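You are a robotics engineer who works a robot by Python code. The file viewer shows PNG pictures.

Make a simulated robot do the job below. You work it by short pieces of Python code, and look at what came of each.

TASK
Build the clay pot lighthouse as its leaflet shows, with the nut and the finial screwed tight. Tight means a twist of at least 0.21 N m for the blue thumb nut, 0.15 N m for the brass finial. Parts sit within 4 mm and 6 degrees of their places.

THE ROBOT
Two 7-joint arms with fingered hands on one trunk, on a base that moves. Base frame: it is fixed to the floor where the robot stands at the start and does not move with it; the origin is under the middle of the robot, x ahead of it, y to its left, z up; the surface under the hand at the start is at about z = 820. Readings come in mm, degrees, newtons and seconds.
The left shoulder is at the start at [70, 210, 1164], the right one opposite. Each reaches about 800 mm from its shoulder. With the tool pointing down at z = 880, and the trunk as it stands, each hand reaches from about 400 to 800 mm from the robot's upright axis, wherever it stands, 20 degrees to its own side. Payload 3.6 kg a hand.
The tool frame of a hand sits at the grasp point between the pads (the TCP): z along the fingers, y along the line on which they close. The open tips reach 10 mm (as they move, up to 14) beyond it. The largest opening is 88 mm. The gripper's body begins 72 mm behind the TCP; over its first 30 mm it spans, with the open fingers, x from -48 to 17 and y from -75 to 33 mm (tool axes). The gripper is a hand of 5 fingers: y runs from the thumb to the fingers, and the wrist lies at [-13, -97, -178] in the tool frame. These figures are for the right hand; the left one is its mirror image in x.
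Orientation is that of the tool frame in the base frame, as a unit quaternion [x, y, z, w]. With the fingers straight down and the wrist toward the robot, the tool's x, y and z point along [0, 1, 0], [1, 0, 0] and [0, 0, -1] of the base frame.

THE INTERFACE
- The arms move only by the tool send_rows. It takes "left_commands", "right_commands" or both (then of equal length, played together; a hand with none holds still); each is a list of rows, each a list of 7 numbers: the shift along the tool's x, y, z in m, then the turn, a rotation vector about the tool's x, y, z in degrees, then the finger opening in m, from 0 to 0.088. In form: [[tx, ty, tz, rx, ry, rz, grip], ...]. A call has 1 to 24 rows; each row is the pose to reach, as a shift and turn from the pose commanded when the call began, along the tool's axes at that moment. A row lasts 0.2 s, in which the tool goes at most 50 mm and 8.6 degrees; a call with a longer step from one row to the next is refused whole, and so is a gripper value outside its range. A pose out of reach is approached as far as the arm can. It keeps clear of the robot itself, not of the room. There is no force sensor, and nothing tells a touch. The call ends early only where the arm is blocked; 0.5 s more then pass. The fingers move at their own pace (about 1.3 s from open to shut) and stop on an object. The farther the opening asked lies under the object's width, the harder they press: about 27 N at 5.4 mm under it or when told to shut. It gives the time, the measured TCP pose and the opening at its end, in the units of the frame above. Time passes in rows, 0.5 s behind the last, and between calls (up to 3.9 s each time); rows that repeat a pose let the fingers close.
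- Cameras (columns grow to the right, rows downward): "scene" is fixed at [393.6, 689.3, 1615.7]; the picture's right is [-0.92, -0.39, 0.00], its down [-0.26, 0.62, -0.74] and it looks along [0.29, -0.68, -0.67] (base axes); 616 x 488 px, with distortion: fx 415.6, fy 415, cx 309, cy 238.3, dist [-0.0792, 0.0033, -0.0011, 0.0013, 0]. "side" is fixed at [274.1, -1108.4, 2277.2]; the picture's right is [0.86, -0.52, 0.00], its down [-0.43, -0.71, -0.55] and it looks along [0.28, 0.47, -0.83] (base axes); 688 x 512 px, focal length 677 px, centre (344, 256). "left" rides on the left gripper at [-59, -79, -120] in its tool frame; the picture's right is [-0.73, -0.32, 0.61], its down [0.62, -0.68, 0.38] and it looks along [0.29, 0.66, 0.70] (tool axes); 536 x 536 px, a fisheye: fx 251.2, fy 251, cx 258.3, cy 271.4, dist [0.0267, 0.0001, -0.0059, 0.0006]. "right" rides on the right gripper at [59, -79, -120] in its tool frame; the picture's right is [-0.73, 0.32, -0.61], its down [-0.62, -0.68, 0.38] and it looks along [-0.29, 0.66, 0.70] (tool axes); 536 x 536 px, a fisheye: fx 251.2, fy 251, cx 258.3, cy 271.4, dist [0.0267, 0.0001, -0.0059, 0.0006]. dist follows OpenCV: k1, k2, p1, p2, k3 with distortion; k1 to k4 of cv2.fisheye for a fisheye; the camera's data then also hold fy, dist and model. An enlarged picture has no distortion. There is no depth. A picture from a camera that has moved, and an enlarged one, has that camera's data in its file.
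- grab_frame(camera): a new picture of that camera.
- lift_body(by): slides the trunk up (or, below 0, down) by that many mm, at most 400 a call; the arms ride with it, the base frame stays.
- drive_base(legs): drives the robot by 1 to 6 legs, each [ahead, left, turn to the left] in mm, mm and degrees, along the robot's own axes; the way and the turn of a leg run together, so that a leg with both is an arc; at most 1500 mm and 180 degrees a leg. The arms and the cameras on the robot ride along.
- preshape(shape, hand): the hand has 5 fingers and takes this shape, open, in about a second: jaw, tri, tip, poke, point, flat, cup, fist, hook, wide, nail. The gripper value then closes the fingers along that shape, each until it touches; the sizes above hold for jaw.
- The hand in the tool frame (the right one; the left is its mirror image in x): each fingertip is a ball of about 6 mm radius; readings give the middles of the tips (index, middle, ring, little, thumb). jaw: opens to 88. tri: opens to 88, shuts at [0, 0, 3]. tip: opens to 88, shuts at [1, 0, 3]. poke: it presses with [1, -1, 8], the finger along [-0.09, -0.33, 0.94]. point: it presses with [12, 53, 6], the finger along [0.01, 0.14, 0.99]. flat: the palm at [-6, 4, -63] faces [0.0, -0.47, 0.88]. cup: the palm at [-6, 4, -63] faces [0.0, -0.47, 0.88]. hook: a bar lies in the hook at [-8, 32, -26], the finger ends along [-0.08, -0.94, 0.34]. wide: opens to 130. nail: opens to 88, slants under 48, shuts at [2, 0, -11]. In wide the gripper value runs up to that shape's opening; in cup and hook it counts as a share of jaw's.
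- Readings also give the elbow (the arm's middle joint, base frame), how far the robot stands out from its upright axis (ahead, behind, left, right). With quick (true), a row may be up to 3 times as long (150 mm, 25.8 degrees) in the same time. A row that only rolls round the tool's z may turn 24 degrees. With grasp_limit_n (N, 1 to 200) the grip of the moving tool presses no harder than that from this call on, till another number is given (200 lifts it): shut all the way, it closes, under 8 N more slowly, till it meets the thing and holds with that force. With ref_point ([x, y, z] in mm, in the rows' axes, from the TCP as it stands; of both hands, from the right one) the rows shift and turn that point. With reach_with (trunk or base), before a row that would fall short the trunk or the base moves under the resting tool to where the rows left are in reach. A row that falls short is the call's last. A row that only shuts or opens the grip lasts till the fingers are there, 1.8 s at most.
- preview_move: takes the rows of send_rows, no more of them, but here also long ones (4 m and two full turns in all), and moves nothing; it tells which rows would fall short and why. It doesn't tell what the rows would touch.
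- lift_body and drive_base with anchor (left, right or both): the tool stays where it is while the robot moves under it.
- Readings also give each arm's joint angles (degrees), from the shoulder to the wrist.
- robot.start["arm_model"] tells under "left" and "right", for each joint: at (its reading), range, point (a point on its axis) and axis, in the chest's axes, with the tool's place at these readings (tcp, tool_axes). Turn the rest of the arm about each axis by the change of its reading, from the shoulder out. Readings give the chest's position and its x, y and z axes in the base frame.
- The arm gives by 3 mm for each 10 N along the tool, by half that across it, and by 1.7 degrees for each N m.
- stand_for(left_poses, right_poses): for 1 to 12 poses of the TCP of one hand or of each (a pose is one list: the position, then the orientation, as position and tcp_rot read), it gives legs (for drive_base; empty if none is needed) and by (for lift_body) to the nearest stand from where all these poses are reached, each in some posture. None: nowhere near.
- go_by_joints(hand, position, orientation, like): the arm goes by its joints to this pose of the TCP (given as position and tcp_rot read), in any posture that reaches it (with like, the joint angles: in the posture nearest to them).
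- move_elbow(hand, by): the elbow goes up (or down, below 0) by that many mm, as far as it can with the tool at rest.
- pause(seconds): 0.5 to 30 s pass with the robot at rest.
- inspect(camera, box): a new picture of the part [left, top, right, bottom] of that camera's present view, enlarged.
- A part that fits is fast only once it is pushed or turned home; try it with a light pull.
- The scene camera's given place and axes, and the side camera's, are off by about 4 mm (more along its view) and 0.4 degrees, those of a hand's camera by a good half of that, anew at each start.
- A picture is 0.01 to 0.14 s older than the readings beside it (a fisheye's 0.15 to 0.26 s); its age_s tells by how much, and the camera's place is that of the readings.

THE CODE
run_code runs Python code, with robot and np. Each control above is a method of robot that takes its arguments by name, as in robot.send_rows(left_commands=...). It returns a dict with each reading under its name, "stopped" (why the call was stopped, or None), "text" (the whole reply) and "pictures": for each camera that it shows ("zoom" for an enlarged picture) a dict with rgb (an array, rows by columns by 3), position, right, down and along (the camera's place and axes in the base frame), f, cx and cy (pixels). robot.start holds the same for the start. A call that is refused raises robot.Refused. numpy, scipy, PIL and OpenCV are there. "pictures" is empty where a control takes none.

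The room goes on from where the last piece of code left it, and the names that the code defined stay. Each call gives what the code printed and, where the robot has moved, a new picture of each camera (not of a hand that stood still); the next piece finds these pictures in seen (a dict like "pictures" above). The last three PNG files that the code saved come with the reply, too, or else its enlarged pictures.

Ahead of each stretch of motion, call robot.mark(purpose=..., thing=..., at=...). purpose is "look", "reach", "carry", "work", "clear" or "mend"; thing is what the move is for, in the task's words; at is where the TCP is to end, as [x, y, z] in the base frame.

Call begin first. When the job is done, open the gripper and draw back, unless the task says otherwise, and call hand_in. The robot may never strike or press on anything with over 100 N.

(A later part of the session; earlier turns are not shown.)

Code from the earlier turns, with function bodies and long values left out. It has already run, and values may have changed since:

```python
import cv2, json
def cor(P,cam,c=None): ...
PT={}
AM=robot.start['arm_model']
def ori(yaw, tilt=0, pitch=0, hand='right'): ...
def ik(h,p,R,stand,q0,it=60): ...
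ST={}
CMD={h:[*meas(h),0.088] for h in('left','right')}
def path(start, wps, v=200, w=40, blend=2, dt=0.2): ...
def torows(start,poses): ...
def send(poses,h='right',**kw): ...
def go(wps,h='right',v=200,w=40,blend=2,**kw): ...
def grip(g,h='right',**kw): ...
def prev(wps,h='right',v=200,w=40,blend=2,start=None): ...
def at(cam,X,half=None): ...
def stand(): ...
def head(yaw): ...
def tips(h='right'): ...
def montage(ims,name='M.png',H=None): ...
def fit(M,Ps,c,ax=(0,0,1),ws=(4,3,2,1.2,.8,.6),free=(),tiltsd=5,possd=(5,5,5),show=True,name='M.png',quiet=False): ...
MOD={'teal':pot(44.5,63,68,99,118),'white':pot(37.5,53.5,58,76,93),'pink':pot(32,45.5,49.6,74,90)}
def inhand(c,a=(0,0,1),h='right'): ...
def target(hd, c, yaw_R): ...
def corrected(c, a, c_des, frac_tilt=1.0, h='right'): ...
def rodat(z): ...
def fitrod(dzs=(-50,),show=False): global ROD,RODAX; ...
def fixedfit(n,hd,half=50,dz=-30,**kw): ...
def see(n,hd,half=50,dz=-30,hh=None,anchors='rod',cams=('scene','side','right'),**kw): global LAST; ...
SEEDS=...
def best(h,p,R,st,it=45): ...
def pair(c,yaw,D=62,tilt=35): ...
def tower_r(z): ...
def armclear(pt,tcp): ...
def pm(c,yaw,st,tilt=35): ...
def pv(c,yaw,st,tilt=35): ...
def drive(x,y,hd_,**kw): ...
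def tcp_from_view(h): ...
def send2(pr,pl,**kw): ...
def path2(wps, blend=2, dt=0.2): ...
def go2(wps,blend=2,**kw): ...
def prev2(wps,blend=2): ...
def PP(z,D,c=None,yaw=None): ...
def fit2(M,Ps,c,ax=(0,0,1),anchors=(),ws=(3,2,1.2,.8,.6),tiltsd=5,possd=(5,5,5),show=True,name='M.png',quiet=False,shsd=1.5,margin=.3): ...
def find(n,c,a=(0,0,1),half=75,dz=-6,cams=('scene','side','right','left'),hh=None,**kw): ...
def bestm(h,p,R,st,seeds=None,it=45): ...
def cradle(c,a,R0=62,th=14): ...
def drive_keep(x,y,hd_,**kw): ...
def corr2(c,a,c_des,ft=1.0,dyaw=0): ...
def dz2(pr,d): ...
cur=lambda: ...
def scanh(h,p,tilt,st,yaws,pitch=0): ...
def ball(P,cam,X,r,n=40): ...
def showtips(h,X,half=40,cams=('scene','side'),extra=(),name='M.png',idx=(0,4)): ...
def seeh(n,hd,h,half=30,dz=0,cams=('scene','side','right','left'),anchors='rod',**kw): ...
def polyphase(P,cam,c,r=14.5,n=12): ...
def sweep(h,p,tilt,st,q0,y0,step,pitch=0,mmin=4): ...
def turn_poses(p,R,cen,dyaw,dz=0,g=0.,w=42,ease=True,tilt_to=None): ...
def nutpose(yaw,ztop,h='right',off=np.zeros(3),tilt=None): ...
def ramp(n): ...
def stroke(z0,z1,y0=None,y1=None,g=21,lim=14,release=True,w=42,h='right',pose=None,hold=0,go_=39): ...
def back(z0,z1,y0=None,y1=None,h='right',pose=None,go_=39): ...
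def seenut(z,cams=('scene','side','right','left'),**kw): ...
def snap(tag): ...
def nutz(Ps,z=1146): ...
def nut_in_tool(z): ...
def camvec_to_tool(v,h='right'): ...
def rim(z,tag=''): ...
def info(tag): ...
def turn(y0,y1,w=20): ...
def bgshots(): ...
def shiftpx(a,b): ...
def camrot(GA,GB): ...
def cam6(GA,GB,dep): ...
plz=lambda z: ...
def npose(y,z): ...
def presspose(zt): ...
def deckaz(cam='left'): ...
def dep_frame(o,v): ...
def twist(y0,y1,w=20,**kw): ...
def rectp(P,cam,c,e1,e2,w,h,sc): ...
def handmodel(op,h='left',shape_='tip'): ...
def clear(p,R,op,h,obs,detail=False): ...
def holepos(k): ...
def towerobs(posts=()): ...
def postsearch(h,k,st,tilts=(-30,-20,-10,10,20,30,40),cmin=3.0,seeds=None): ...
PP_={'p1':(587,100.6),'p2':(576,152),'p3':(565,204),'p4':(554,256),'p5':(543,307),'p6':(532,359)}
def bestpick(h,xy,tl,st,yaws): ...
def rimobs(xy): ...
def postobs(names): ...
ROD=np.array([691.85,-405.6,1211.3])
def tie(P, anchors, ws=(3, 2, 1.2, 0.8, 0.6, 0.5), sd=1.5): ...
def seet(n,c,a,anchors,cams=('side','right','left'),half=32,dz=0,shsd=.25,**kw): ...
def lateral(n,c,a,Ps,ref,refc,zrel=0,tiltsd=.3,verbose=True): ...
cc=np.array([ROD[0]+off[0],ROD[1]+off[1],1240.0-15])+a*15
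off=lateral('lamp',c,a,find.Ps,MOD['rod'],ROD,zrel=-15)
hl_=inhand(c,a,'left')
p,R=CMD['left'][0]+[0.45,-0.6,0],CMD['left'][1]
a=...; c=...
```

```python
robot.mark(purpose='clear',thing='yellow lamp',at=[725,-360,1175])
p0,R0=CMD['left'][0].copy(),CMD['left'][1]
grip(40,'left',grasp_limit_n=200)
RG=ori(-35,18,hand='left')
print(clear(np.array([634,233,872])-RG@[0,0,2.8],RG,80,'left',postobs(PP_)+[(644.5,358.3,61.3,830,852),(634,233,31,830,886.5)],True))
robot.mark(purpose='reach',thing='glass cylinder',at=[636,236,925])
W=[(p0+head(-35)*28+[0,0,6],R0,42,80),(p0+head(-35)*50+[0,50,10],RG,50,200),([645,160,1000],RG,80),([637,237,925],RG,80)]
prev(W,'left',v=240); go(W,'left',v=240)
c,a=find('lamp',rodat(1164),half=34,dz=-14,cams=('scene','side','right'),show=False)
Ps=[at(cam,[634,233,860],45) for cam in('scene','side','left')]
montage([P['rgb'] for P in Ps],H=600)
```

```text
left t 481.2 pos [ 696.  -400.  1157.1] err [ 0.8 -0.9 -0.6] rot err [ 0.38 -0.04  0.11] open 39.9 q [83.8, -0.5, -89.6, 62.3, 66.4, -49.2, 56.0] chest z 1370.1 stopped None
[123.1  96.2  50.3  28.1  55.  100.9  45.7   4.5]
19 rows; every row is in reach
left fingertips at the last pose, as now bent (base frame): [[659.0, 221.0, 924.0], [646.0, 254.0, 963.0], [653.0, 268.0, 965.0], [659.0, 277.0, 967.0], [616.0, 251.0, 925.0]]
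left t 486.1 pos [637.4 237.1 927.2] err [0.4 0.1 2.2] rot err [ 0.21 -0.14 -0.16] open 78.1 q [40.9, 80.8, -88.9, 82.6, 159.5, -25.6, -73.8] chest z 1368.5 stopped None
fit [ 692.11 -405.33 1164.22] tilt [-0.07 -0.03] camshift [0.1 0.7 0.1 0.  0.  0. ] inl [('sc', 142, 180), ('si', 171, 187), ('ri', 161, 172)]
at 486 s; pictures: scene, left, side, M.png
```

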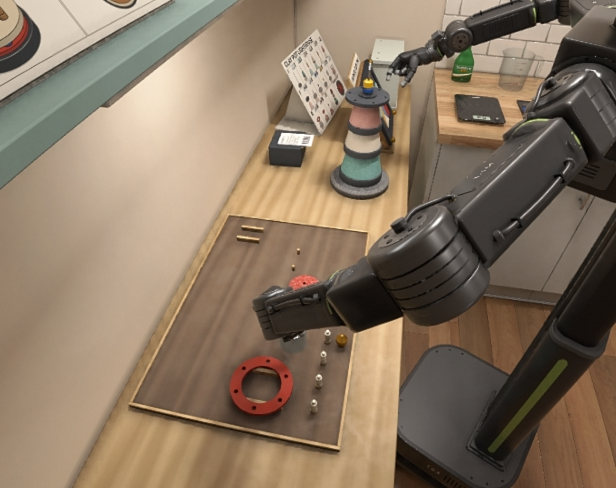

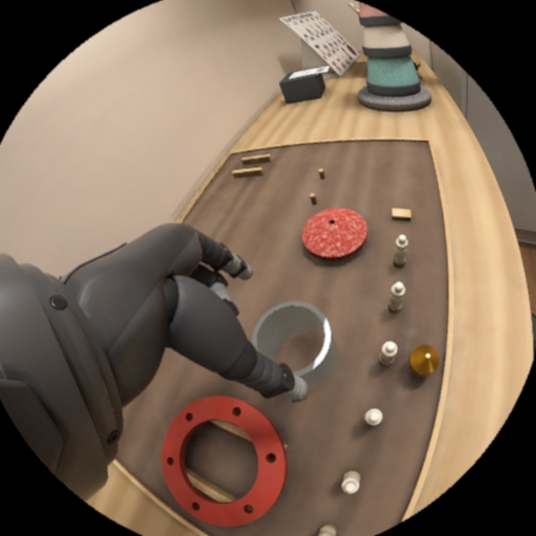

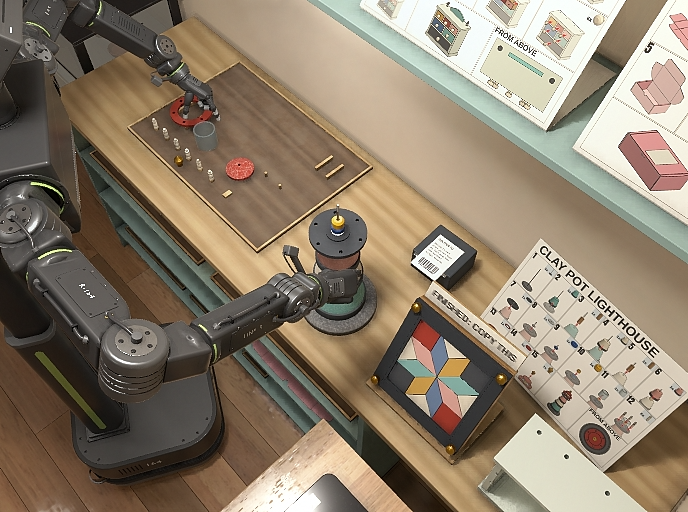

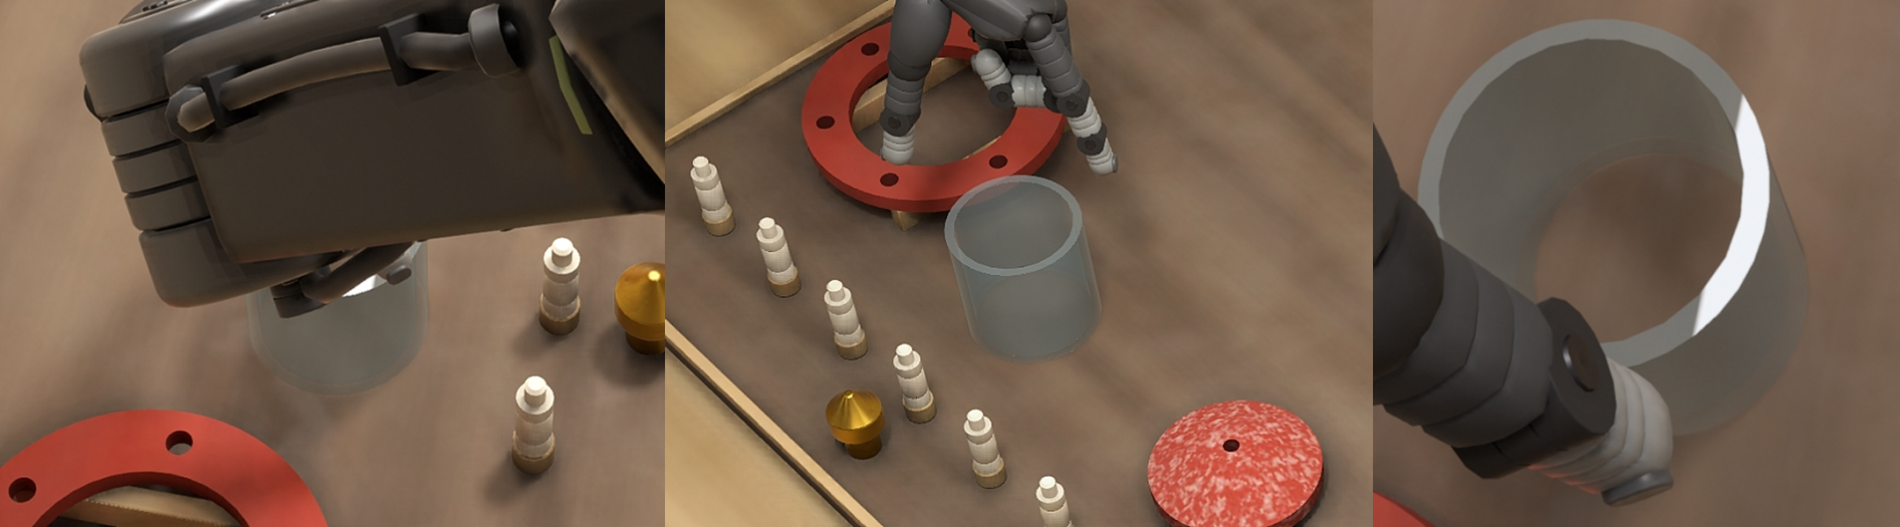

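```python
MOD['glass']=dict(prof=np.array([[27.5,-56.],[27.5,0],[31,0],[31,-56],[27.5,-56]]),edges=[1,2,3],sides=[2],clear=True)
cg,ag,pr=fit(MOD['glass'],Ps[1:],[634,233,886.5],free=[((0,1,4),0),((2,3),0),((0,3,4),1)],tiltsd=.02,ws=(3,2,1.5,1,.7,.6),name='M1.png'); MOD['glass']['prof']=pr
MOD['post']=dict(prof=np.array([[0,0.],[2.6,0],[3.4,-.8],[3.4,-6.5],[6,-6.5],[6,-11],[5,-12],[6,-18],[6,-26],[5,-30],[6,-31],[6,-34],[3.4,-34],[3.4,-41],[0,-41]]),edges=[1,4],sides=[2,4])
Pz=[at(cam,np.array([*PP_['p4'],851]),26) for cam in('scene','side')]+[at('left',np.array([*PP_[n],851]),26) for n in('p1','p2')]
ims=[]
for P,n in zip(Pz,['p4','p4','p1','p2']):
    X=np.array([*PP_[n],851.]); o=cor(P,P['cam'])['position']; v=(X-o)*[1,1,0]; v/=np.linalg.norm(v); e=np.array([v[1],-v[0],0])
    im=rectp(P,P['cam'],X,e,np.array([0,0,-1.]),13,28,15).copy()
    for z_ in range(830,876,5): cv2.line(im,(0,int((879-z_)*15)),(25,int((879-z_)*15)),(0,255,0),1); cv2.putText(im,str(z_),(26,int((879-z_)*15)+5),0,.5,(255,255,0),1)
    ims.append(im)
montage(ims,name='S.png')
pN=np.array([cg[0],cg[1],873])-RG@np.array([0,-0.7,2.8])-[0.2,0,1.5]
prev([(pN,RG,78)],'left',v=60)
```

```text
fit [634.53 232.04 888.79] axis tilt [-0. -0.] inl [('side', 216, 219), ('left', 107, 161)]
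[[26.79, -57.99], [26.79, 0.0], [30.88, 0.0], [30.88, -57.99], [26.79, -57.99]]
7 rows; every row is in reach
left fingertips at the last pose, as now bent (base frame): [[673.0, 205.0, 873.0], [645.0, 249.0, 912.0], [651.0, 264.0, 914.0], [657.0, 273.0, 916.0], [598.0, 259.0, 874.0]]
at 486 s; pictures: scene, side, M1.png, S.png
```

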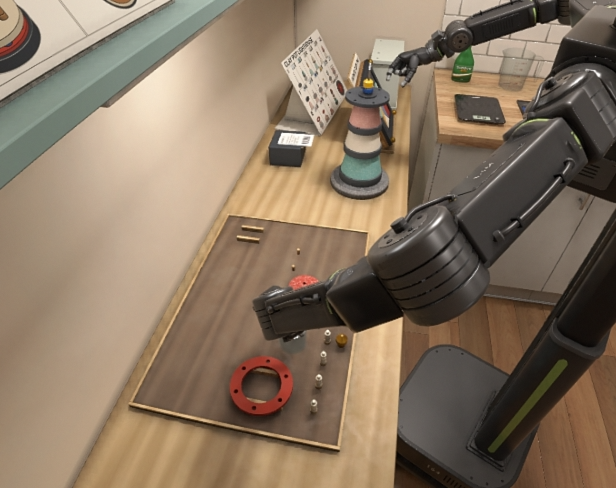

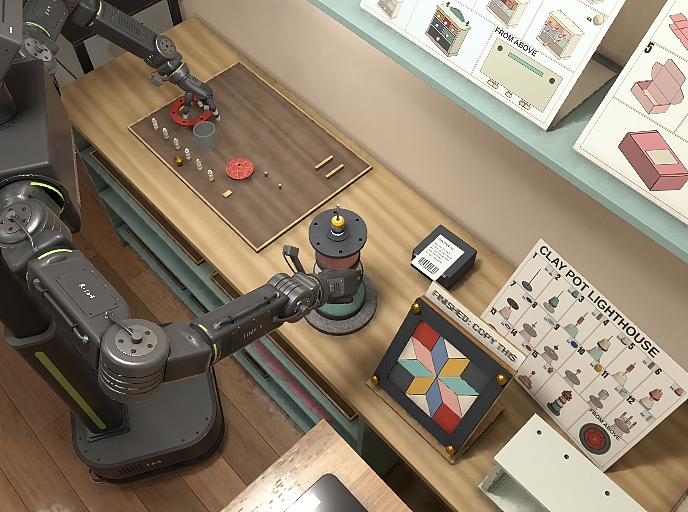

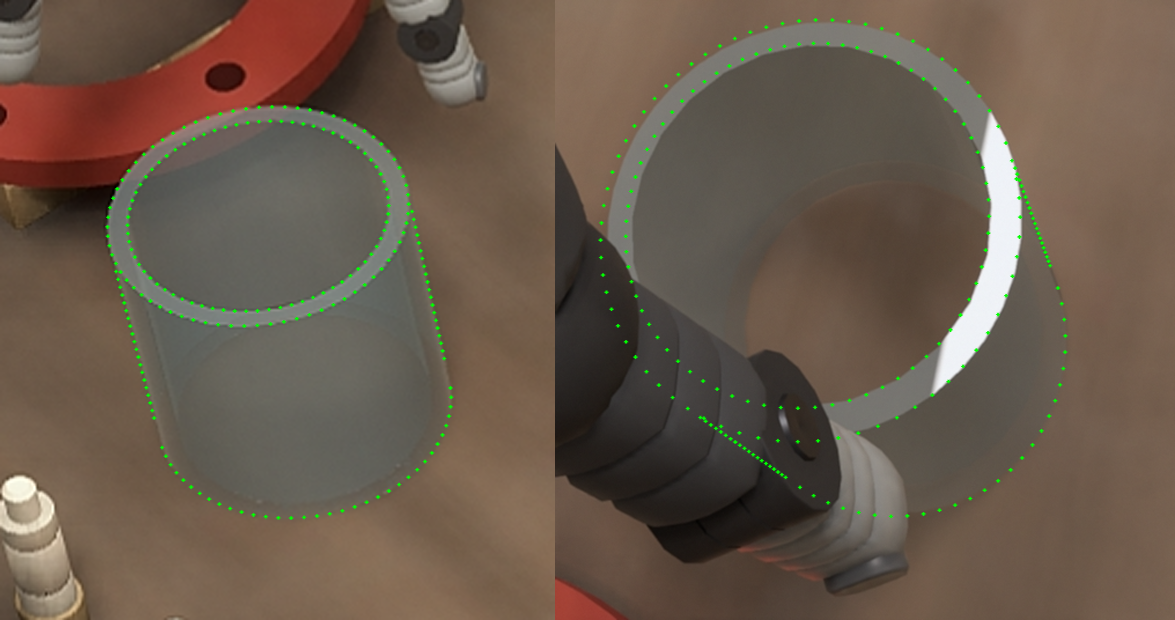

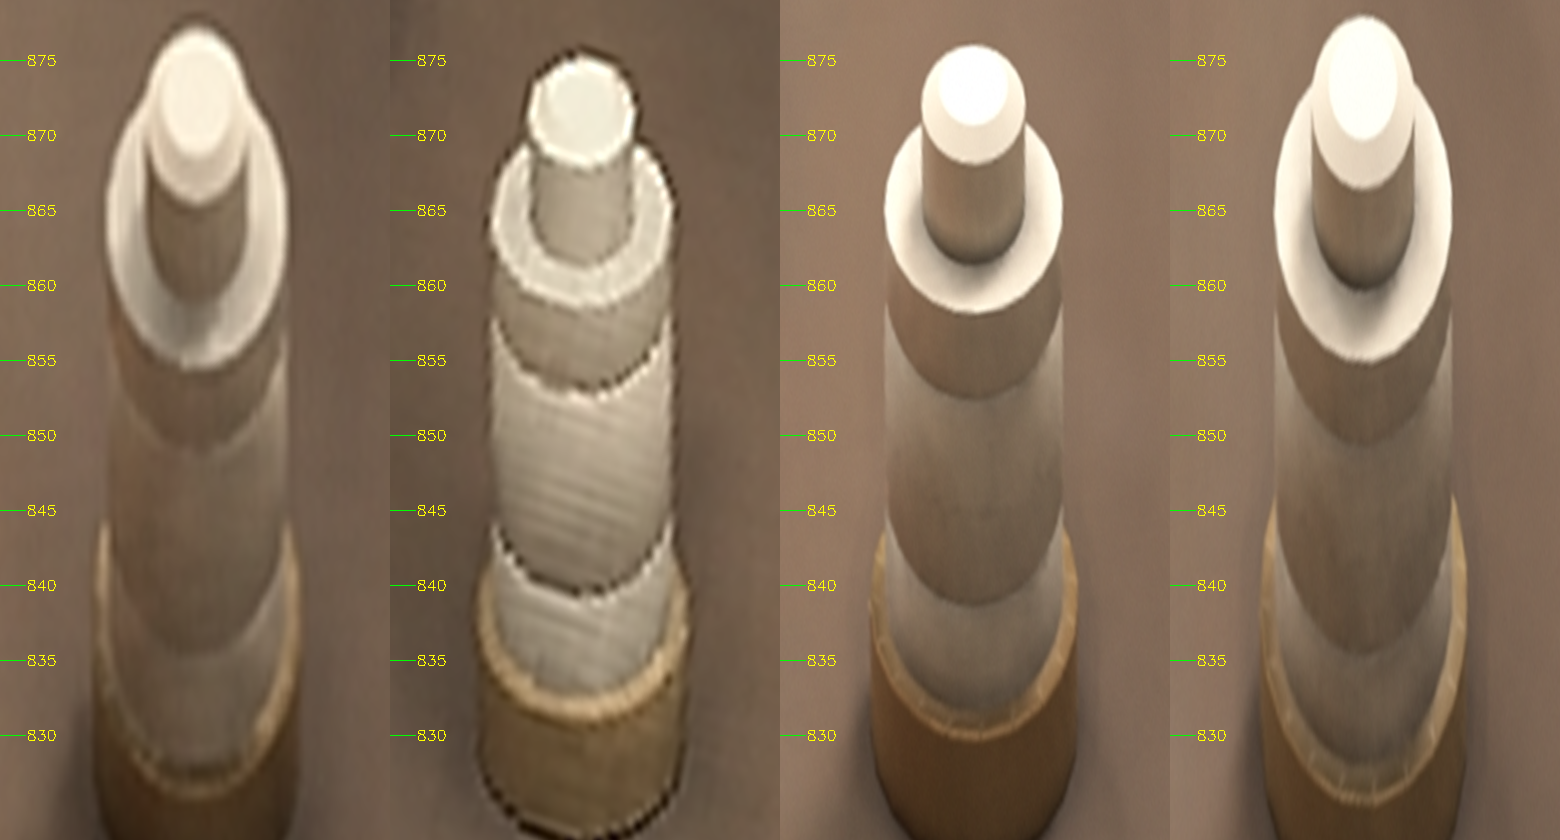

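```python
cg=np.array([634.3,231.7,888.2]); PT['glass']=cg
pN=np.array([cg[0],cg[1],876])-RG@np.array([0,-0.7,2.8])-[0.2,0,1.5]-head(-35)*1.0
robot.mark(purpose='reach',thing='glass cylinder',at=[float(x) for x in pN])
go([(pN+[0,1,22],RG,78,80),(pN,RG,78,45)],'left')
print(tips('left')[[0,4]]-cg)
grip(0,'left',grasp_limit_n=15)
robot.mark(purpose='carry',thing='glass cylinder',at=[float(x) for x in pN+[0,0,15]])
send([(pN+[0,0,z_],RG,0.) for z_ in (0,0,1,4,9,14)],'left')
print(ST['left_fingertips'])
c,a=find('glass',cg+[0,0,14],half=48,dz=-25,cams=('side','left'),tiltsd=10); hg=inhand(c,a,'left'); print(hg)
```

```text
left t 487.7 pos [636.8 230.6 879.2] err [ 2.2 -0.6  2. ] rot err [ 0.21 -0.14 -0.16] open 76.7 q [27.2, 73.0, -76.3, 73.9, 159.8, -26.4, -78.5] chest z 1368.2 stopped None
[[ 39.03388002 -27.72355405 -11.60806069]
 [-35.64318115  25.32361165 -10.4527487 ]]
left t 489.3 pos [636.8 230.8 879.2] err [ 2.2 -0.4  2. ] rot err [ 0.31 -0.08 -0.18] open 55.3 q [27.3, 73.0, -76.4, 74.0, 159.8, -26.3, -78.5] chest z 1368.2 stopped None
left t 491.0 pos [635.5 231.4 892.6] err [0.9 0.2 1.4] rot err [ 0.26 -0.24 -0.15] open 55.2 q [22.5, 75.0, -69.1, 77.2, 153.2, -26.4, -72.6] chest z 1368.6 stopped None
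[[-0.6, 33.6, 3.8], [6.9, -1.6, -48.8], [20.6, -4.6, -54.7], [31.5, -3.9, -59.8], [-0.3, -33.8, 3.0]]
fit [637.53 232.21 901.89] tilt [0.25 0.53] camshift [-0.   0.  -0.  -1.3  0.6  2.4] inl [('si', 173, 219), ('le', 129, 142)]
(array([-1.07086551,  1.20047282, -9.4024525 ]), array([-0.29360933, -0.00098324, -0.955925  ]))
at 491 s; pictures: scene, left, side, M.png
```

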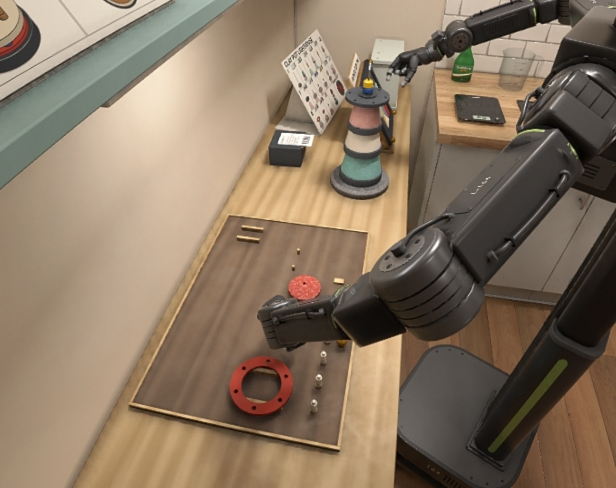

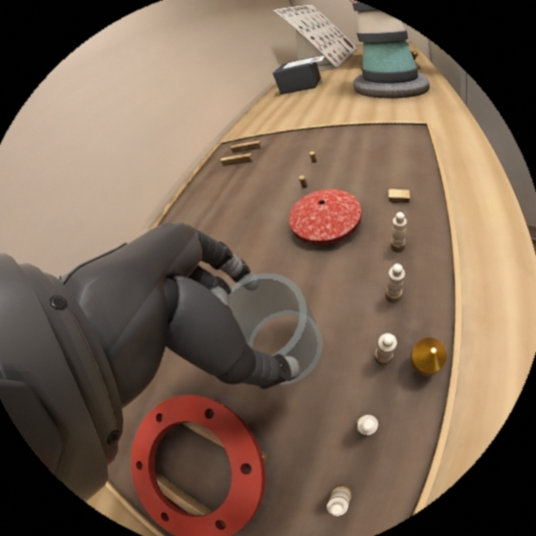

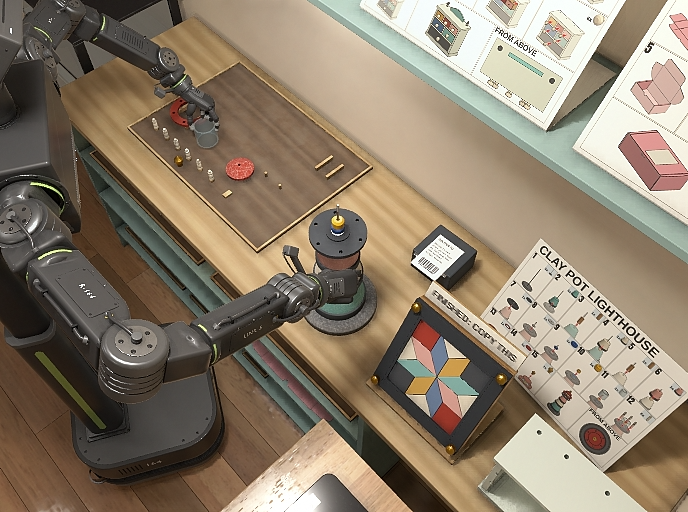

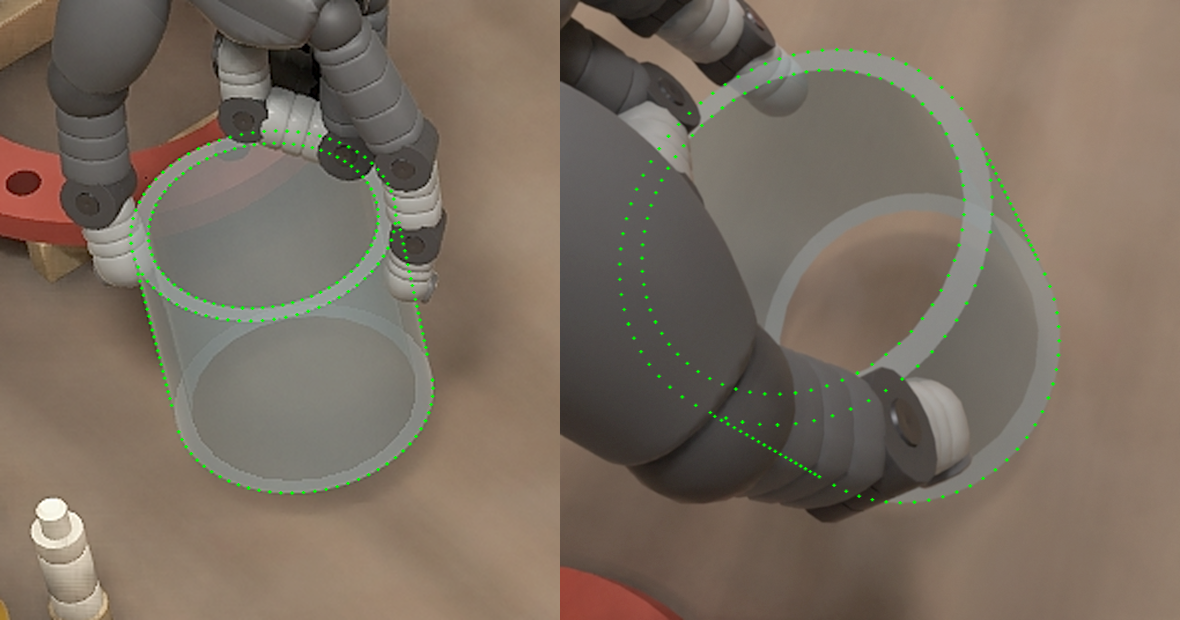

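```python
hg=(np.array([-2.2,0.3,-9.2]),hg[1])
pW,RW2=target(hg,rodat(1193)+[-0.2,1.6,1.0],ori(-35,18,hand='left'))
robot.mark(purpose='carry',thing='glass cylinder',at=[float(x) for x in pW])
W=[([638,215,975],None,0,170),([680,-280,1278],RW2,0),(pW+[0,0,96],RW2,0,150),(pW+[0,0,70],RW2,0,90),(pW,RW2,0,90)]
prev(W,'left',v=220); go(W,'left',v=220,blend=3)
MOD['boss']=dict(prof=np.array([[14,0],[25.7,0],[25.7,-3.95],[62,-3.95],[62,-14],[14,-14]]),edges=[1,2,3],sides=[])
c,a=seeh('glass',hg,'left',half=50,dz=-32,tiltsd=15,cams=('side','right','left'),anchors=[(MOD['rod'],ROD),(MOD['boss'],rodat(1125.3))])
```

```text
28 rows; every row is in reach
left fingertips at the last pose, as now bent (base frame): [[718.0, -427.0, 1180.0], [701.0, -388.0, 1228.0], [708.0, -374.0, 1230.0], [715.0, -366.0, 1231.0], [663.0, -387.0, 1180.0]]
left t 498.4 pos [ 691.  -405.4 1183.9] err [-0.1 -1.1 -0.7] rot err [ 0.26 -0.5  -0.08] open 54.5 q [88.6, -2.2, -91.0, 61.3, 70.8, -51.8, 55.6] chest z 1366.6 stopped None
fit [ 694.25 -403.6  1193.45] tilt [0.38 0.73] camshift [ 0.4  0.1 -0.6  0.   1.5  2.5] inl [('si', 59, 213), ('ri', 198, 209), ('ri*', 88, 107), ('ri*', 94, 111), ('le', 125, 136), ('le*', 86, 123), ('le*', 43, 104)]
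  off rod [  2.4    2.   -17.85] in tool [  0.5   1.7 -10.1]
at 498 s; pictures: scene, left, side, M.png
```

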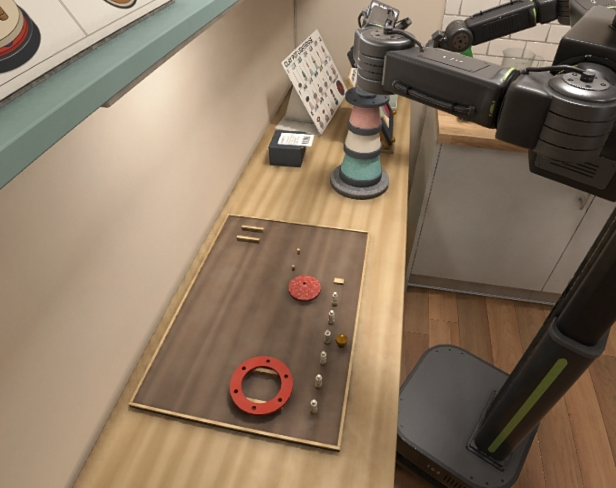

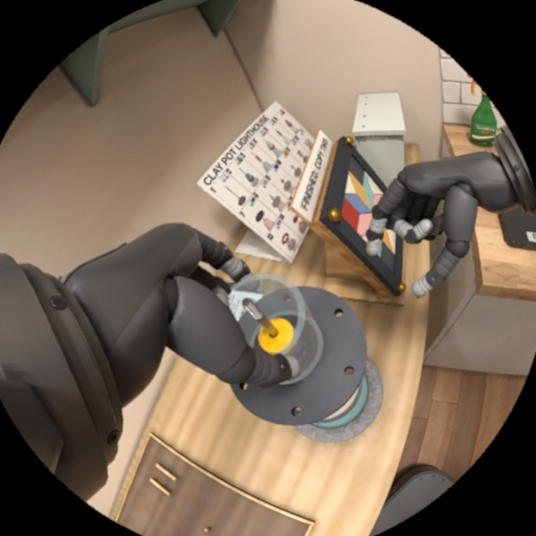

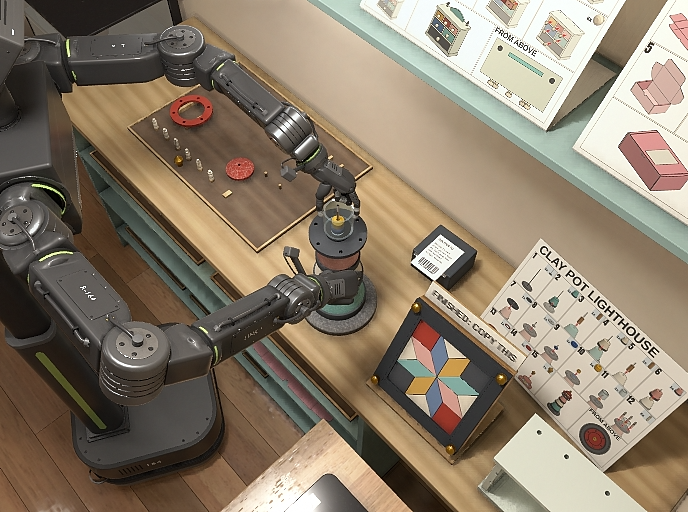

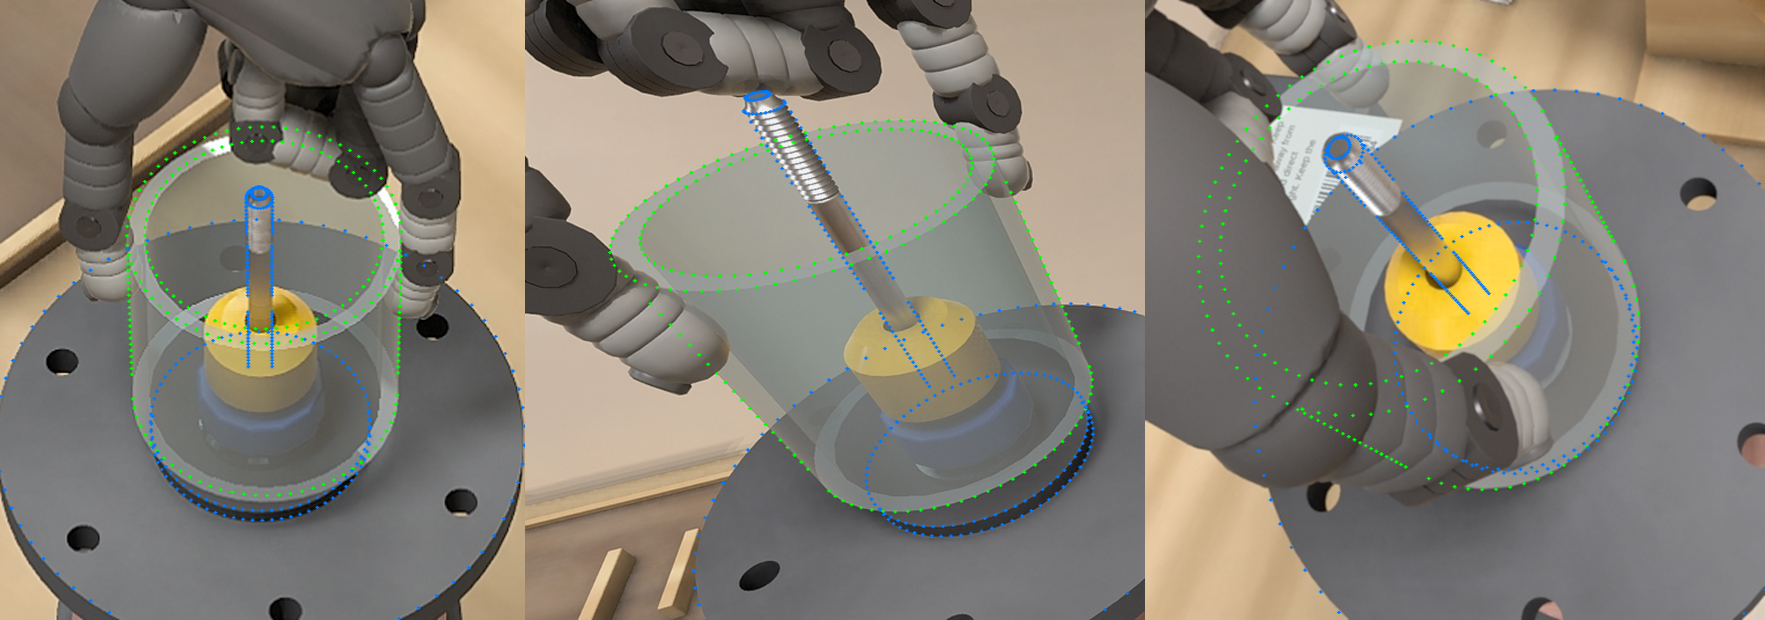

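```python
Ps=find.Ps
MOD['glass']['edges']=[0,1,2,3]
cs,as_,_=fit(MOD['glass'],Ps[:1],c+[-1.5,-2.5,0],tiltsd=2,possd=(3,3,.01),ws=(2,1.5,1,.7,.6),show=False)
AN=[(MOD['rod'],ROD),(MOD['boss'],rodat(1125.3))]
c,a,_=fit2(MOD['glass'],Ps,cs,as_,anchors=AN,ws=(2.5,2,1.2,.8,.6)); print(c-ROD, c-a*58-ROD)
off=lateral('glass',c,a,Ps,MOD['rod'],ROD,zrel=-58,tiltsd=2)
```

```text
fit [ 693.46 -405.18 1193.45] axis tilt [0.41 0.66] inl [('side', 212, 255)]
fit [ 694.2  -403.65 1193.5 ] tilt [0.42 0.72] camshift [ 0.4  0.1 -0.6 -0.1  1.6  2.8] inl [('si', 67, 251), ('ri', 227, 244), ('ri*', 89, 107), ('ri*', 95, 112), ('le', 140, 170), ('le*', 87, 123), ('le*', 49, 105)]
[  2.34530569   1.94749924 -17.79882461] [  1.91764223   1.21470683 -75.79261841]
   side az -31 lat 1.03 obj [-0.7 -1.6 -0. ] ref [ 0.1 -0.2 -0.2]
   right az -57 lat -0.09 obj [-0.3  0.   0.5] ref [ 1.2  0.9 -0. ]
   left az -107 lat -1.5 obj [ 0.2 -1.7 -3.2] ref [-0.9 -1.2 -0.5]
   offset [1.74 1.09] res [-0.09  0.11 -0.05]
at 498 s; pictures: M.png
```

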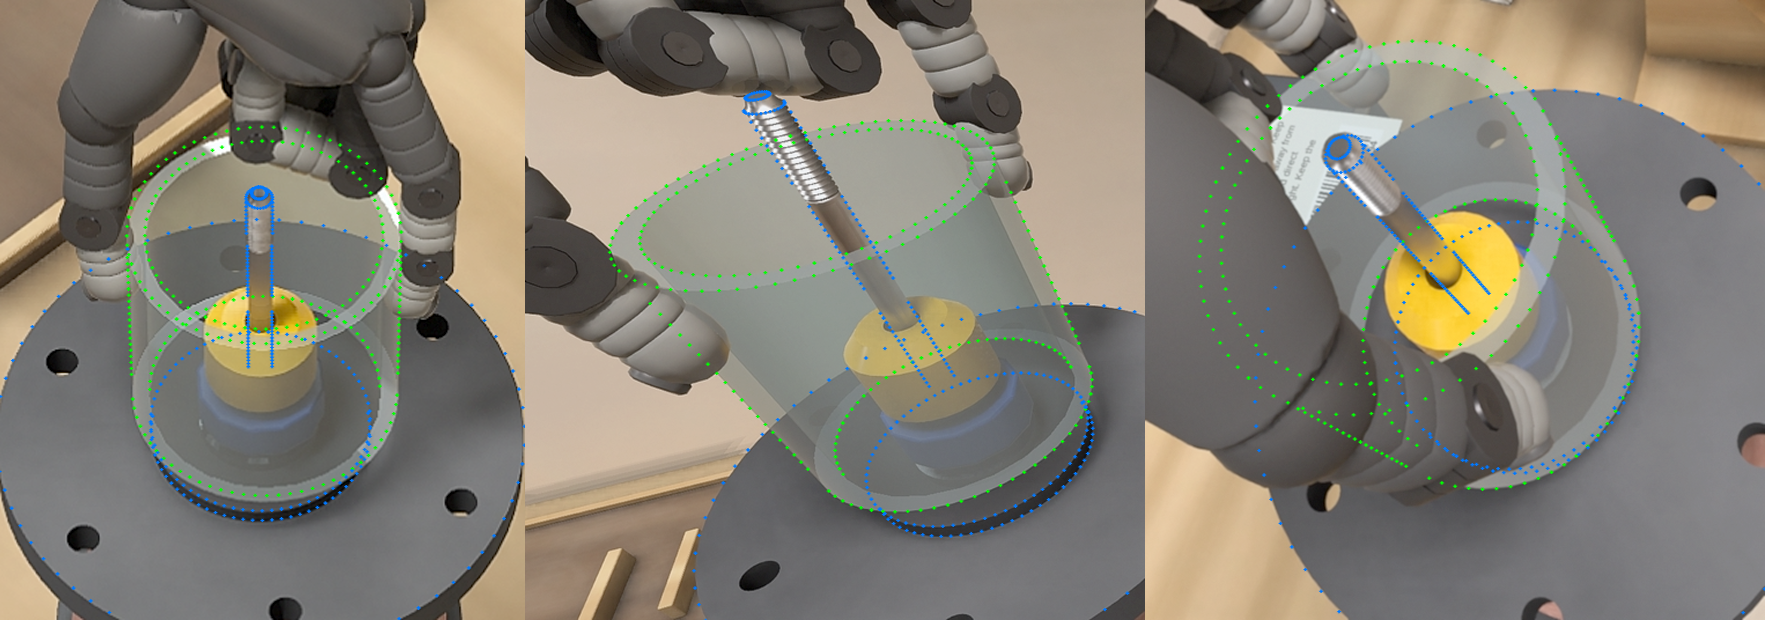

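```python
cb=np.array([ROD[0]+off[0],ROD[1]+off[1],1192.3-58]); 
p,R=corrected(cb,a,rodat(1129)+[0,0.1,0],1.0,'left')
robot.mark(purpose='carry',thing='glass cylinder',at=[float(x) for x in p+[0,0,-9]])
go([(p,R,0,15),(p+[0,0,-9],R,0,14)],'left',blend=1)
c,a=find('glass',rodat(1179.5),half=50,dz=-32,tiltsd=5,cams=('side','right','left'),anchors=AN); print(c-ROD)
```

```text
left t 499.9 pos [ 689.1 -407.6 1171.5] err [ 0.2 -1.7  1.3] rot err [ 0.16 -0.01 -0.04] open 54.6 q [87.5, -3.2, -91.7, 60.3, 69.8, -51.6, 55.8] chest z 1366.7 stopped None
fit [ 692.15 -405.5  1179.54] tilt [ 0.2  -0.19] camshift [ 0.4 -0.5 -0.5 -0.5  0.1  2. ] inl [('si', 133, 254), ('ri', 210, 232), ('ri*', 74, 93), ('ri*', 88, 124), ('le', 127, 165), ('le*', 92, 127), ('le*', 71, 108)]
[  0.30131572   0.09867317 -31.75836538]
at 500 s; pictures: scene, left, side, M.png
```

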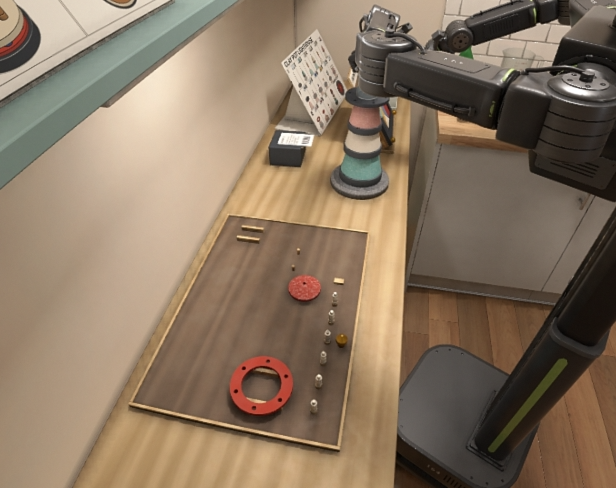

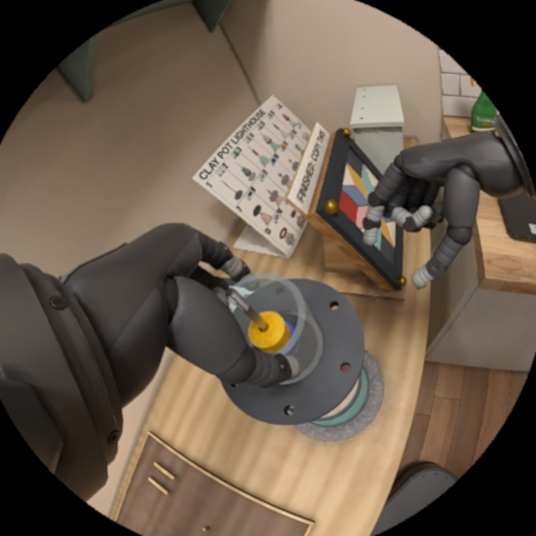

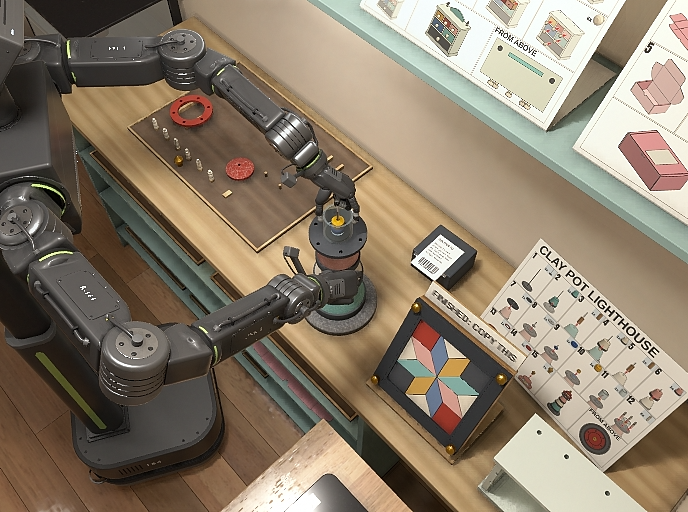

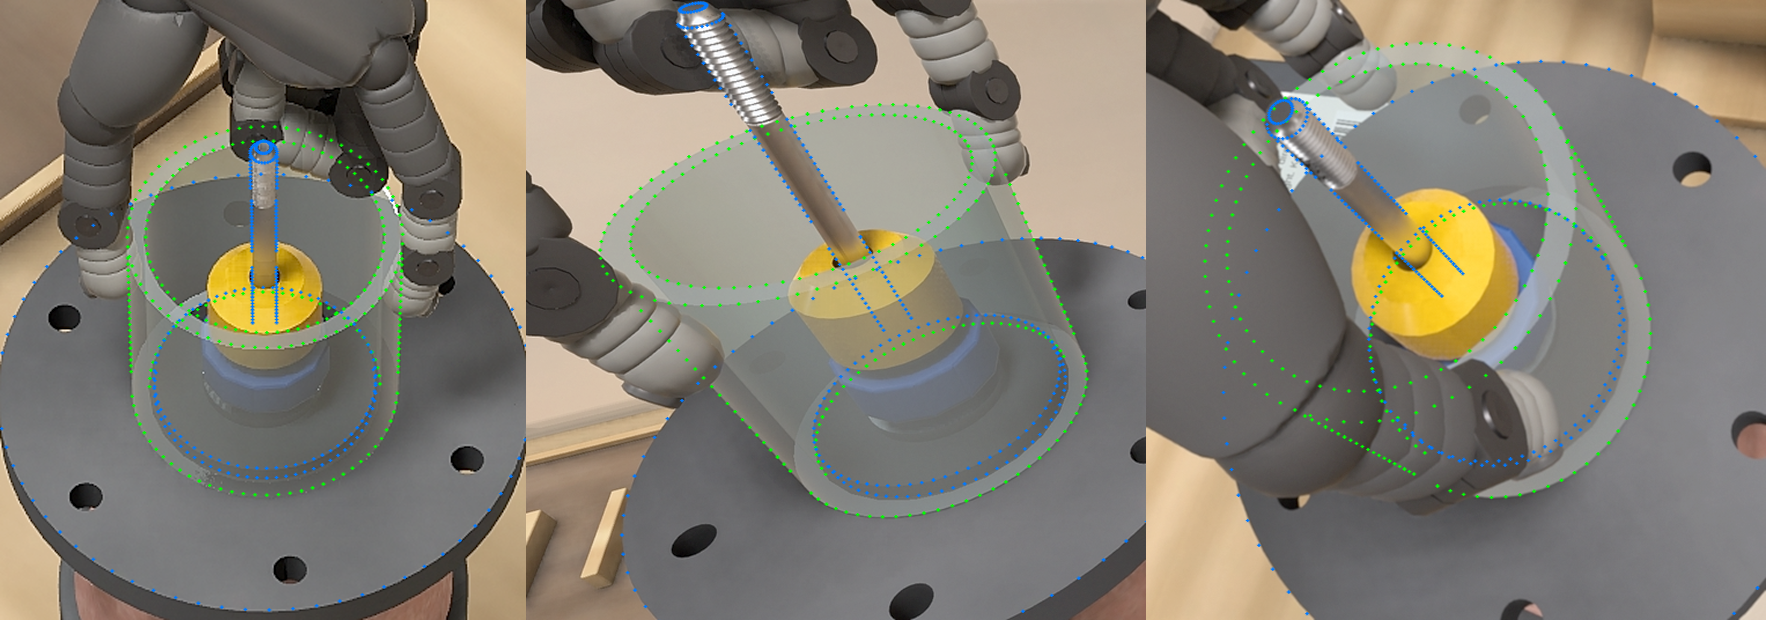

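```python
def track(h,poses,st,q0):
    q=np.array(q0,float); Q=[];E=[]
    for p,R,g in poses:
        q,err,mg,pt=ik(h,p,R,st,q,14); Q.append(q); E.append(err)
    Q=np.array(Q); Rg=AM[h]['Rg']; mg=np.minimum(Q-Rg[:,0],Rg[:,1]-Q).min()
    return Q[-1].round(0),round(max(E),1),round(mg),np.abs(np.diff(Q,axis=0)).max().round(0),np.abs(Q[:,5]).min().round(0)
st=stand(); p0,R0=CMD['left'][0].copy(),CMD['left'][1]
for zc in (st[3],1290):
  for n in('p6','p4'):
    for yw in(-30,-15,0,20,45,70):
        R=ori(yw,32,hand='left'); tp=np.array([*PP_[n],861.])
        W=[(p0+[25,45,25],R0,70,120),(tp+[15,-40,110],R,26),(tp,R,26)]
        print(zc,n,yw,track('left',path(CMD['left'],W,240),st[:3]+(zc,),ST['left_joint angles']))
```

```text
1366.7 p6 -30 (array([ -6.,  62., -32.,  38., 154., -67., -85.]), np.float64(160.8), 0, np.float64(52.0), np.float64(20.0))
1366.7 p6 -15 (array([ 161.,  141., -147.,   52.,   98.,  -72.,  -61.]), np.float64(182.8), 0, np.float64(43.0), np.float64(11.0))
1366.7 p6 0 (array([  37.,   76., -127.,   64.,   65.,   51.,   65.]), np.float64(0.0), 0, np.float64(24.0), np.float64(3.0))
1366.7 p6 20 (array([ 141.,  147., -147.,   77.,  -77.,   35.,  150.]), np.float64(105.7), 0, np.float64(19.0), np.float64(1.0))
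1366.7 p6 45 (array([  28.,   82., -113.,   90.,  -54.,  -47.,  172.]), np.float64(150.0), 0, np.float64(32.0), np.float64(34.0))
1366.7 p6 70 (array([ -5.,  80., -72.,  99., -24., -56., 172.]), np.float64(105.4), 0, np.float64(25.0), np.float64(52.0))
1366.7 p4 -30 (array([-13.,  67., -33.,  68., 155., -44., -77.]), np.float64(87.8), 0, np.float64(40.0), np.float64(16.0))
1366.7 p4 -15 (array([ 123.,  111., -147.,   90.,  164.,  -26.,  -79.]), np.float64(328.8), 0, np.float64(78.0), np.float64(6.0))
1366.7 p4 0 (array([ 145.,  147., -147.,   86.,  -86.,   42.,  149.]), np.float64(235.9), 0, np.float64(45.0), np.float64(3.0))
1366.7 p4 20 (array([  6.,  80., -80.,  94., -71., -34., 172.]), np.float64(101.8), 0, np.float64(16.0), np.float64(31.0))
1366.7 p4 45 (array([-21.,  73., -48., 103., -38., -46., 172.]), np.float64(37.5), 0, np.float64(22.0), np.float64(46.0))
1366.7 p4 70 (array([-22.,  63., -39., 107., -21., -66., 171.]), np.float64(44.5), 0, np.float64(20.0), np.float64(52.0))
1290 p6 -30 (array([  37.,   85., -105.,   58.,  164.,  -63.,  -95.]), np.float64(181.5), 0, np.float64(33.0), np.float64(32.0))
1290 p6 -15 (array([ 139.,  131., -147.,   73.,  117.,  -62.,  -51.]), np.float64(51.4), 0, np.float64(21.0), np.float64(24.0))
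1290 p6 0 (array([ 128.,  132., -147.,   82.,  123.,  -44.,  -42.]), np.float64(6.5), 0, np.float64(32.0), np.float64(14.0))
1290 p6 20 (array([ 100.,  117., -147.,   94.,   29.,   13.,   84.]), np.float64(70.4), 0, np.float64(13.0), np.float64(1.0))
1290 p6 45 (array([ 108.,  129., -147.,  107.,  -17.,  -16.,  135.]), np.float64(74.6), 0, np.float64(13.0), np.float64(16.0))
1290 p6 70 (array([  83.,   99., -147.,  115.,  -20.,  -57.,  172.]), np.float64(89.2), 0, np.float64(14.0), np.float64(55.0))
1290 p4 -30 (array([  56.,   87., -116.,   83.,  164.,  -40.,  -91.]), np.float64(127.1), 0, np.float64(23.0), np.float64(27.0))
1290 p4 -15 (array([ 109.,  105., -147.,   96.,  164.,  -24.,  -72.]), np.float64(145.3), 0, np.float64(28.0), np.float64(16.0))
1290 p4 0 (array([  65.,   94., -132.,  100.,   66.,   22.,   49.]), np.float64(0.0), 9, np.float64(16.0), np.float64(1.0))
1290 p4 20 (array([ 100.,  109., -147.,  112.,  -55.,  -17.,  172.]), np.float64(129.6), 0, np.float64(18.0), np.float64(14.0))
1290 p4 45 (array([  50.,   90., -123.,  119.,  -32.,  -53.,  172.]), np.float64(38.5), 0, np.float64(14.0), np.float64(52.0))
1290 p4 70 (array([ 22.,  83., -89., 123., -11., -75., 172.]), np.float64(45.6), 0, np.float64(18.0), np.float64(58.0))
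at 500 s; pictures: none, as the robot has not moved
```

```python
def trayobs(names): return postobs(names)+[(669.4,89.8,39,830,857),(644.5,358.3,61.3,830,852),(534.7,198.2,12.5,830,860)]
for n,rest in(('p1',['p2','p3']),('p2',['p3','p4']),('p3',['p4','p5'])):
    for yw in(-70,-55,-40):
        R=ori(yw,32,hand='left'); tp=np.array([*PP_[n],857.])-R@[0,0,2.8]
        W=[(p0+[25,45,25],R0,70,120),(tp+[15,-40,110],R,26),(tp,R,26)]
        print(n,yw,clear(tp,R,26,'left',trayobs(rest),True),track('left',path(CMD['left'],W,240),st,ST['left_joint angles']))
        ps=path(CMD['left'],W,240); r=robot.preview_move(left_commands=torows(CMD['left'],ps[:24])); print('     ',len(ps),r['text'].split('\n')[0][:150])
for k,yw in((0,-40),(0,-45),(1,-25),(2,-5),(2,0)):
    for tl in(28,32,36):
        R=ori(yw,tl,hand='left'); p=holepos(k)+[0,0,18.5]-R@[0,0,2.8]; b=bestm('left',p,R,st,SEEDS['left'][:2])
        print(k,yw,tl,clear(p,R,20,'left',towerobs([j for j in range(k)]),True),(round(b[2]),b[0].round(0)) if b else None)
```

```text
p1 -70 [ 10.6  61.9  12.6 116.5  66.3] (array([ 31.,  53., -69.,  62., 130., -59., -71.]), np.float64(0.0), 21, np.float64(14.0), np.float64(39.0))
      18 every row is in reach
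p1 -55 [ 10.2  52.6  12.8 110.4  64.1] (array([ 25.,  58., -66.,  71., 136., -45., -65.]), np.float64(0.0), 21, np.float64(16.0), np.float64(31.0))
      18 every row is in reach
p1 -40 [ 13.7  42.6  14.9 111.7  62.1] (array([ 17.,  62., -62.,  79., 140., -30., -60.]), np.float64(0.0), 21, np.float64(24.0), np.float64(18.0))
      18 every row is in reach
p2 -70 [11.1 62.5 34.3 83.2 23.8] (array([ 29.,  57., -69.,  59., 134., -62., -78.]), np.float64(0.0), 19, np.float64(14.0), np.float64(39.0))
      19 every row is in reach
p2 -55 [10.8 52.7 39.8 79.6 19.7] (array([ 22.,  62., -65.,  67., 142., -49., -73.]), np.float64(0.0), 20, np.float64(17.0), np.float64(31.0))
      19 every row is in reach
p2 -40 [14.2 42.7 40.  81.5 17.5] (array([ 12.,  66., -59.,  75., 149., -36., -70.]), np.float64(0.0), 10, np.float64(24.0), np.float64(20.0))
      19 every row is in reach
p3 -70 [11.1 61.5 79.3 61.  15.3] (array([ 27.,  59., -69.,  53., 138., -68., -86.]), np.float64(0.0), 13, np.float64(14.0), np.float64(39.0))
      20 every row is in reach
p3 -55 [10.8 52.5 80.2 58.8 10.5] (array([ 19.,  64., -65.,  61., 147., -56., -81.]), np.float64(0.0), 13, np.float64(17.0), np.float64(31.0))
      20 every row is in reach
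p3 -40 [14.2 42.6 83.1 57.6  5.4] (array([  9.,  68., -58.,  69., 157., -43., -78.]), np.float64(0.8), 0, np.float64(24.0), np.float64(22.0))
      20 every row is in reach
0 -40 28 [ 3.6 31.6 13.1] (16, array([ 80.,  -7., -83.,  34.,  94., -44.,  17.]))
0 -40 32 [ 3.7 31.7 13. ] (16, array([ 78.,  -7., -80.,  32.,  98., -43.,  14.]))
0 -40 36 [ 3.8 31.8 13. ] (16, array([ 77.,  -7., -77.,  31., 101., -44.,  10.]))
0 -45 28 [ 5.  33.  13.1] (10, array([ 80., -13., -78.,  22., 100., -48.,   2.]))
0 -45 32 [ 5.1 33.1 13. ] (8, array([ 79., -15., -74.,  15., 104., -49.,  -5.]))
0 -45 36 [ 5.2 33.2 13. ] None
1 -25 28 [16.7 44.7 13.1 21.6] (33, array([ 81.,  10., -91.,  72.,  62., -44.,  71.]))
1 -25 32 [16.8 44.8 13.  22.2] (34, array([ 80.,  11., -90.,  72.,  63., -40.,  72.]))
1 -25 36 [16.8 44.8 13.  22.7] (35, array([ 79.,  12., -90.,  73.,  65., -36.,  72.]))
2 -5 28 [ 4.8 32.8 13.2 53.2  9.9] (18, array([ 84.,   7., -96.,  87.,  42., -63., 113.]))
2 -5 32 [ 5.5 33.5 13.1 54.   9.6] (20, array([ 80.,   9., -93.,  89.,  37., -61., 114.]))
2 -5 36 [ 5.9 33.9 13.1 54.7  9.4] (21, array([ 76.,  11., -89.,  90.,  33., -60., 115.]))
2 0 28 [ 7.  35.  13.1 55.2 10.5] (15, array([ 86.,   5., -99.,  86.,  42., -66., 120.]))
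2 0 32 [ 7.1 35.1 13.1 55.9 10.5] (16, array([ 82.,   7., -95.,  89.,  37., -65., 121.]))
2 0 36 [ 7.2 35.2 13.  56.4 10.6] (17, array([ 77.,   9., -91.,  90.,  31., -64., 121.]))
at 500 s; pictures: scene, side
```

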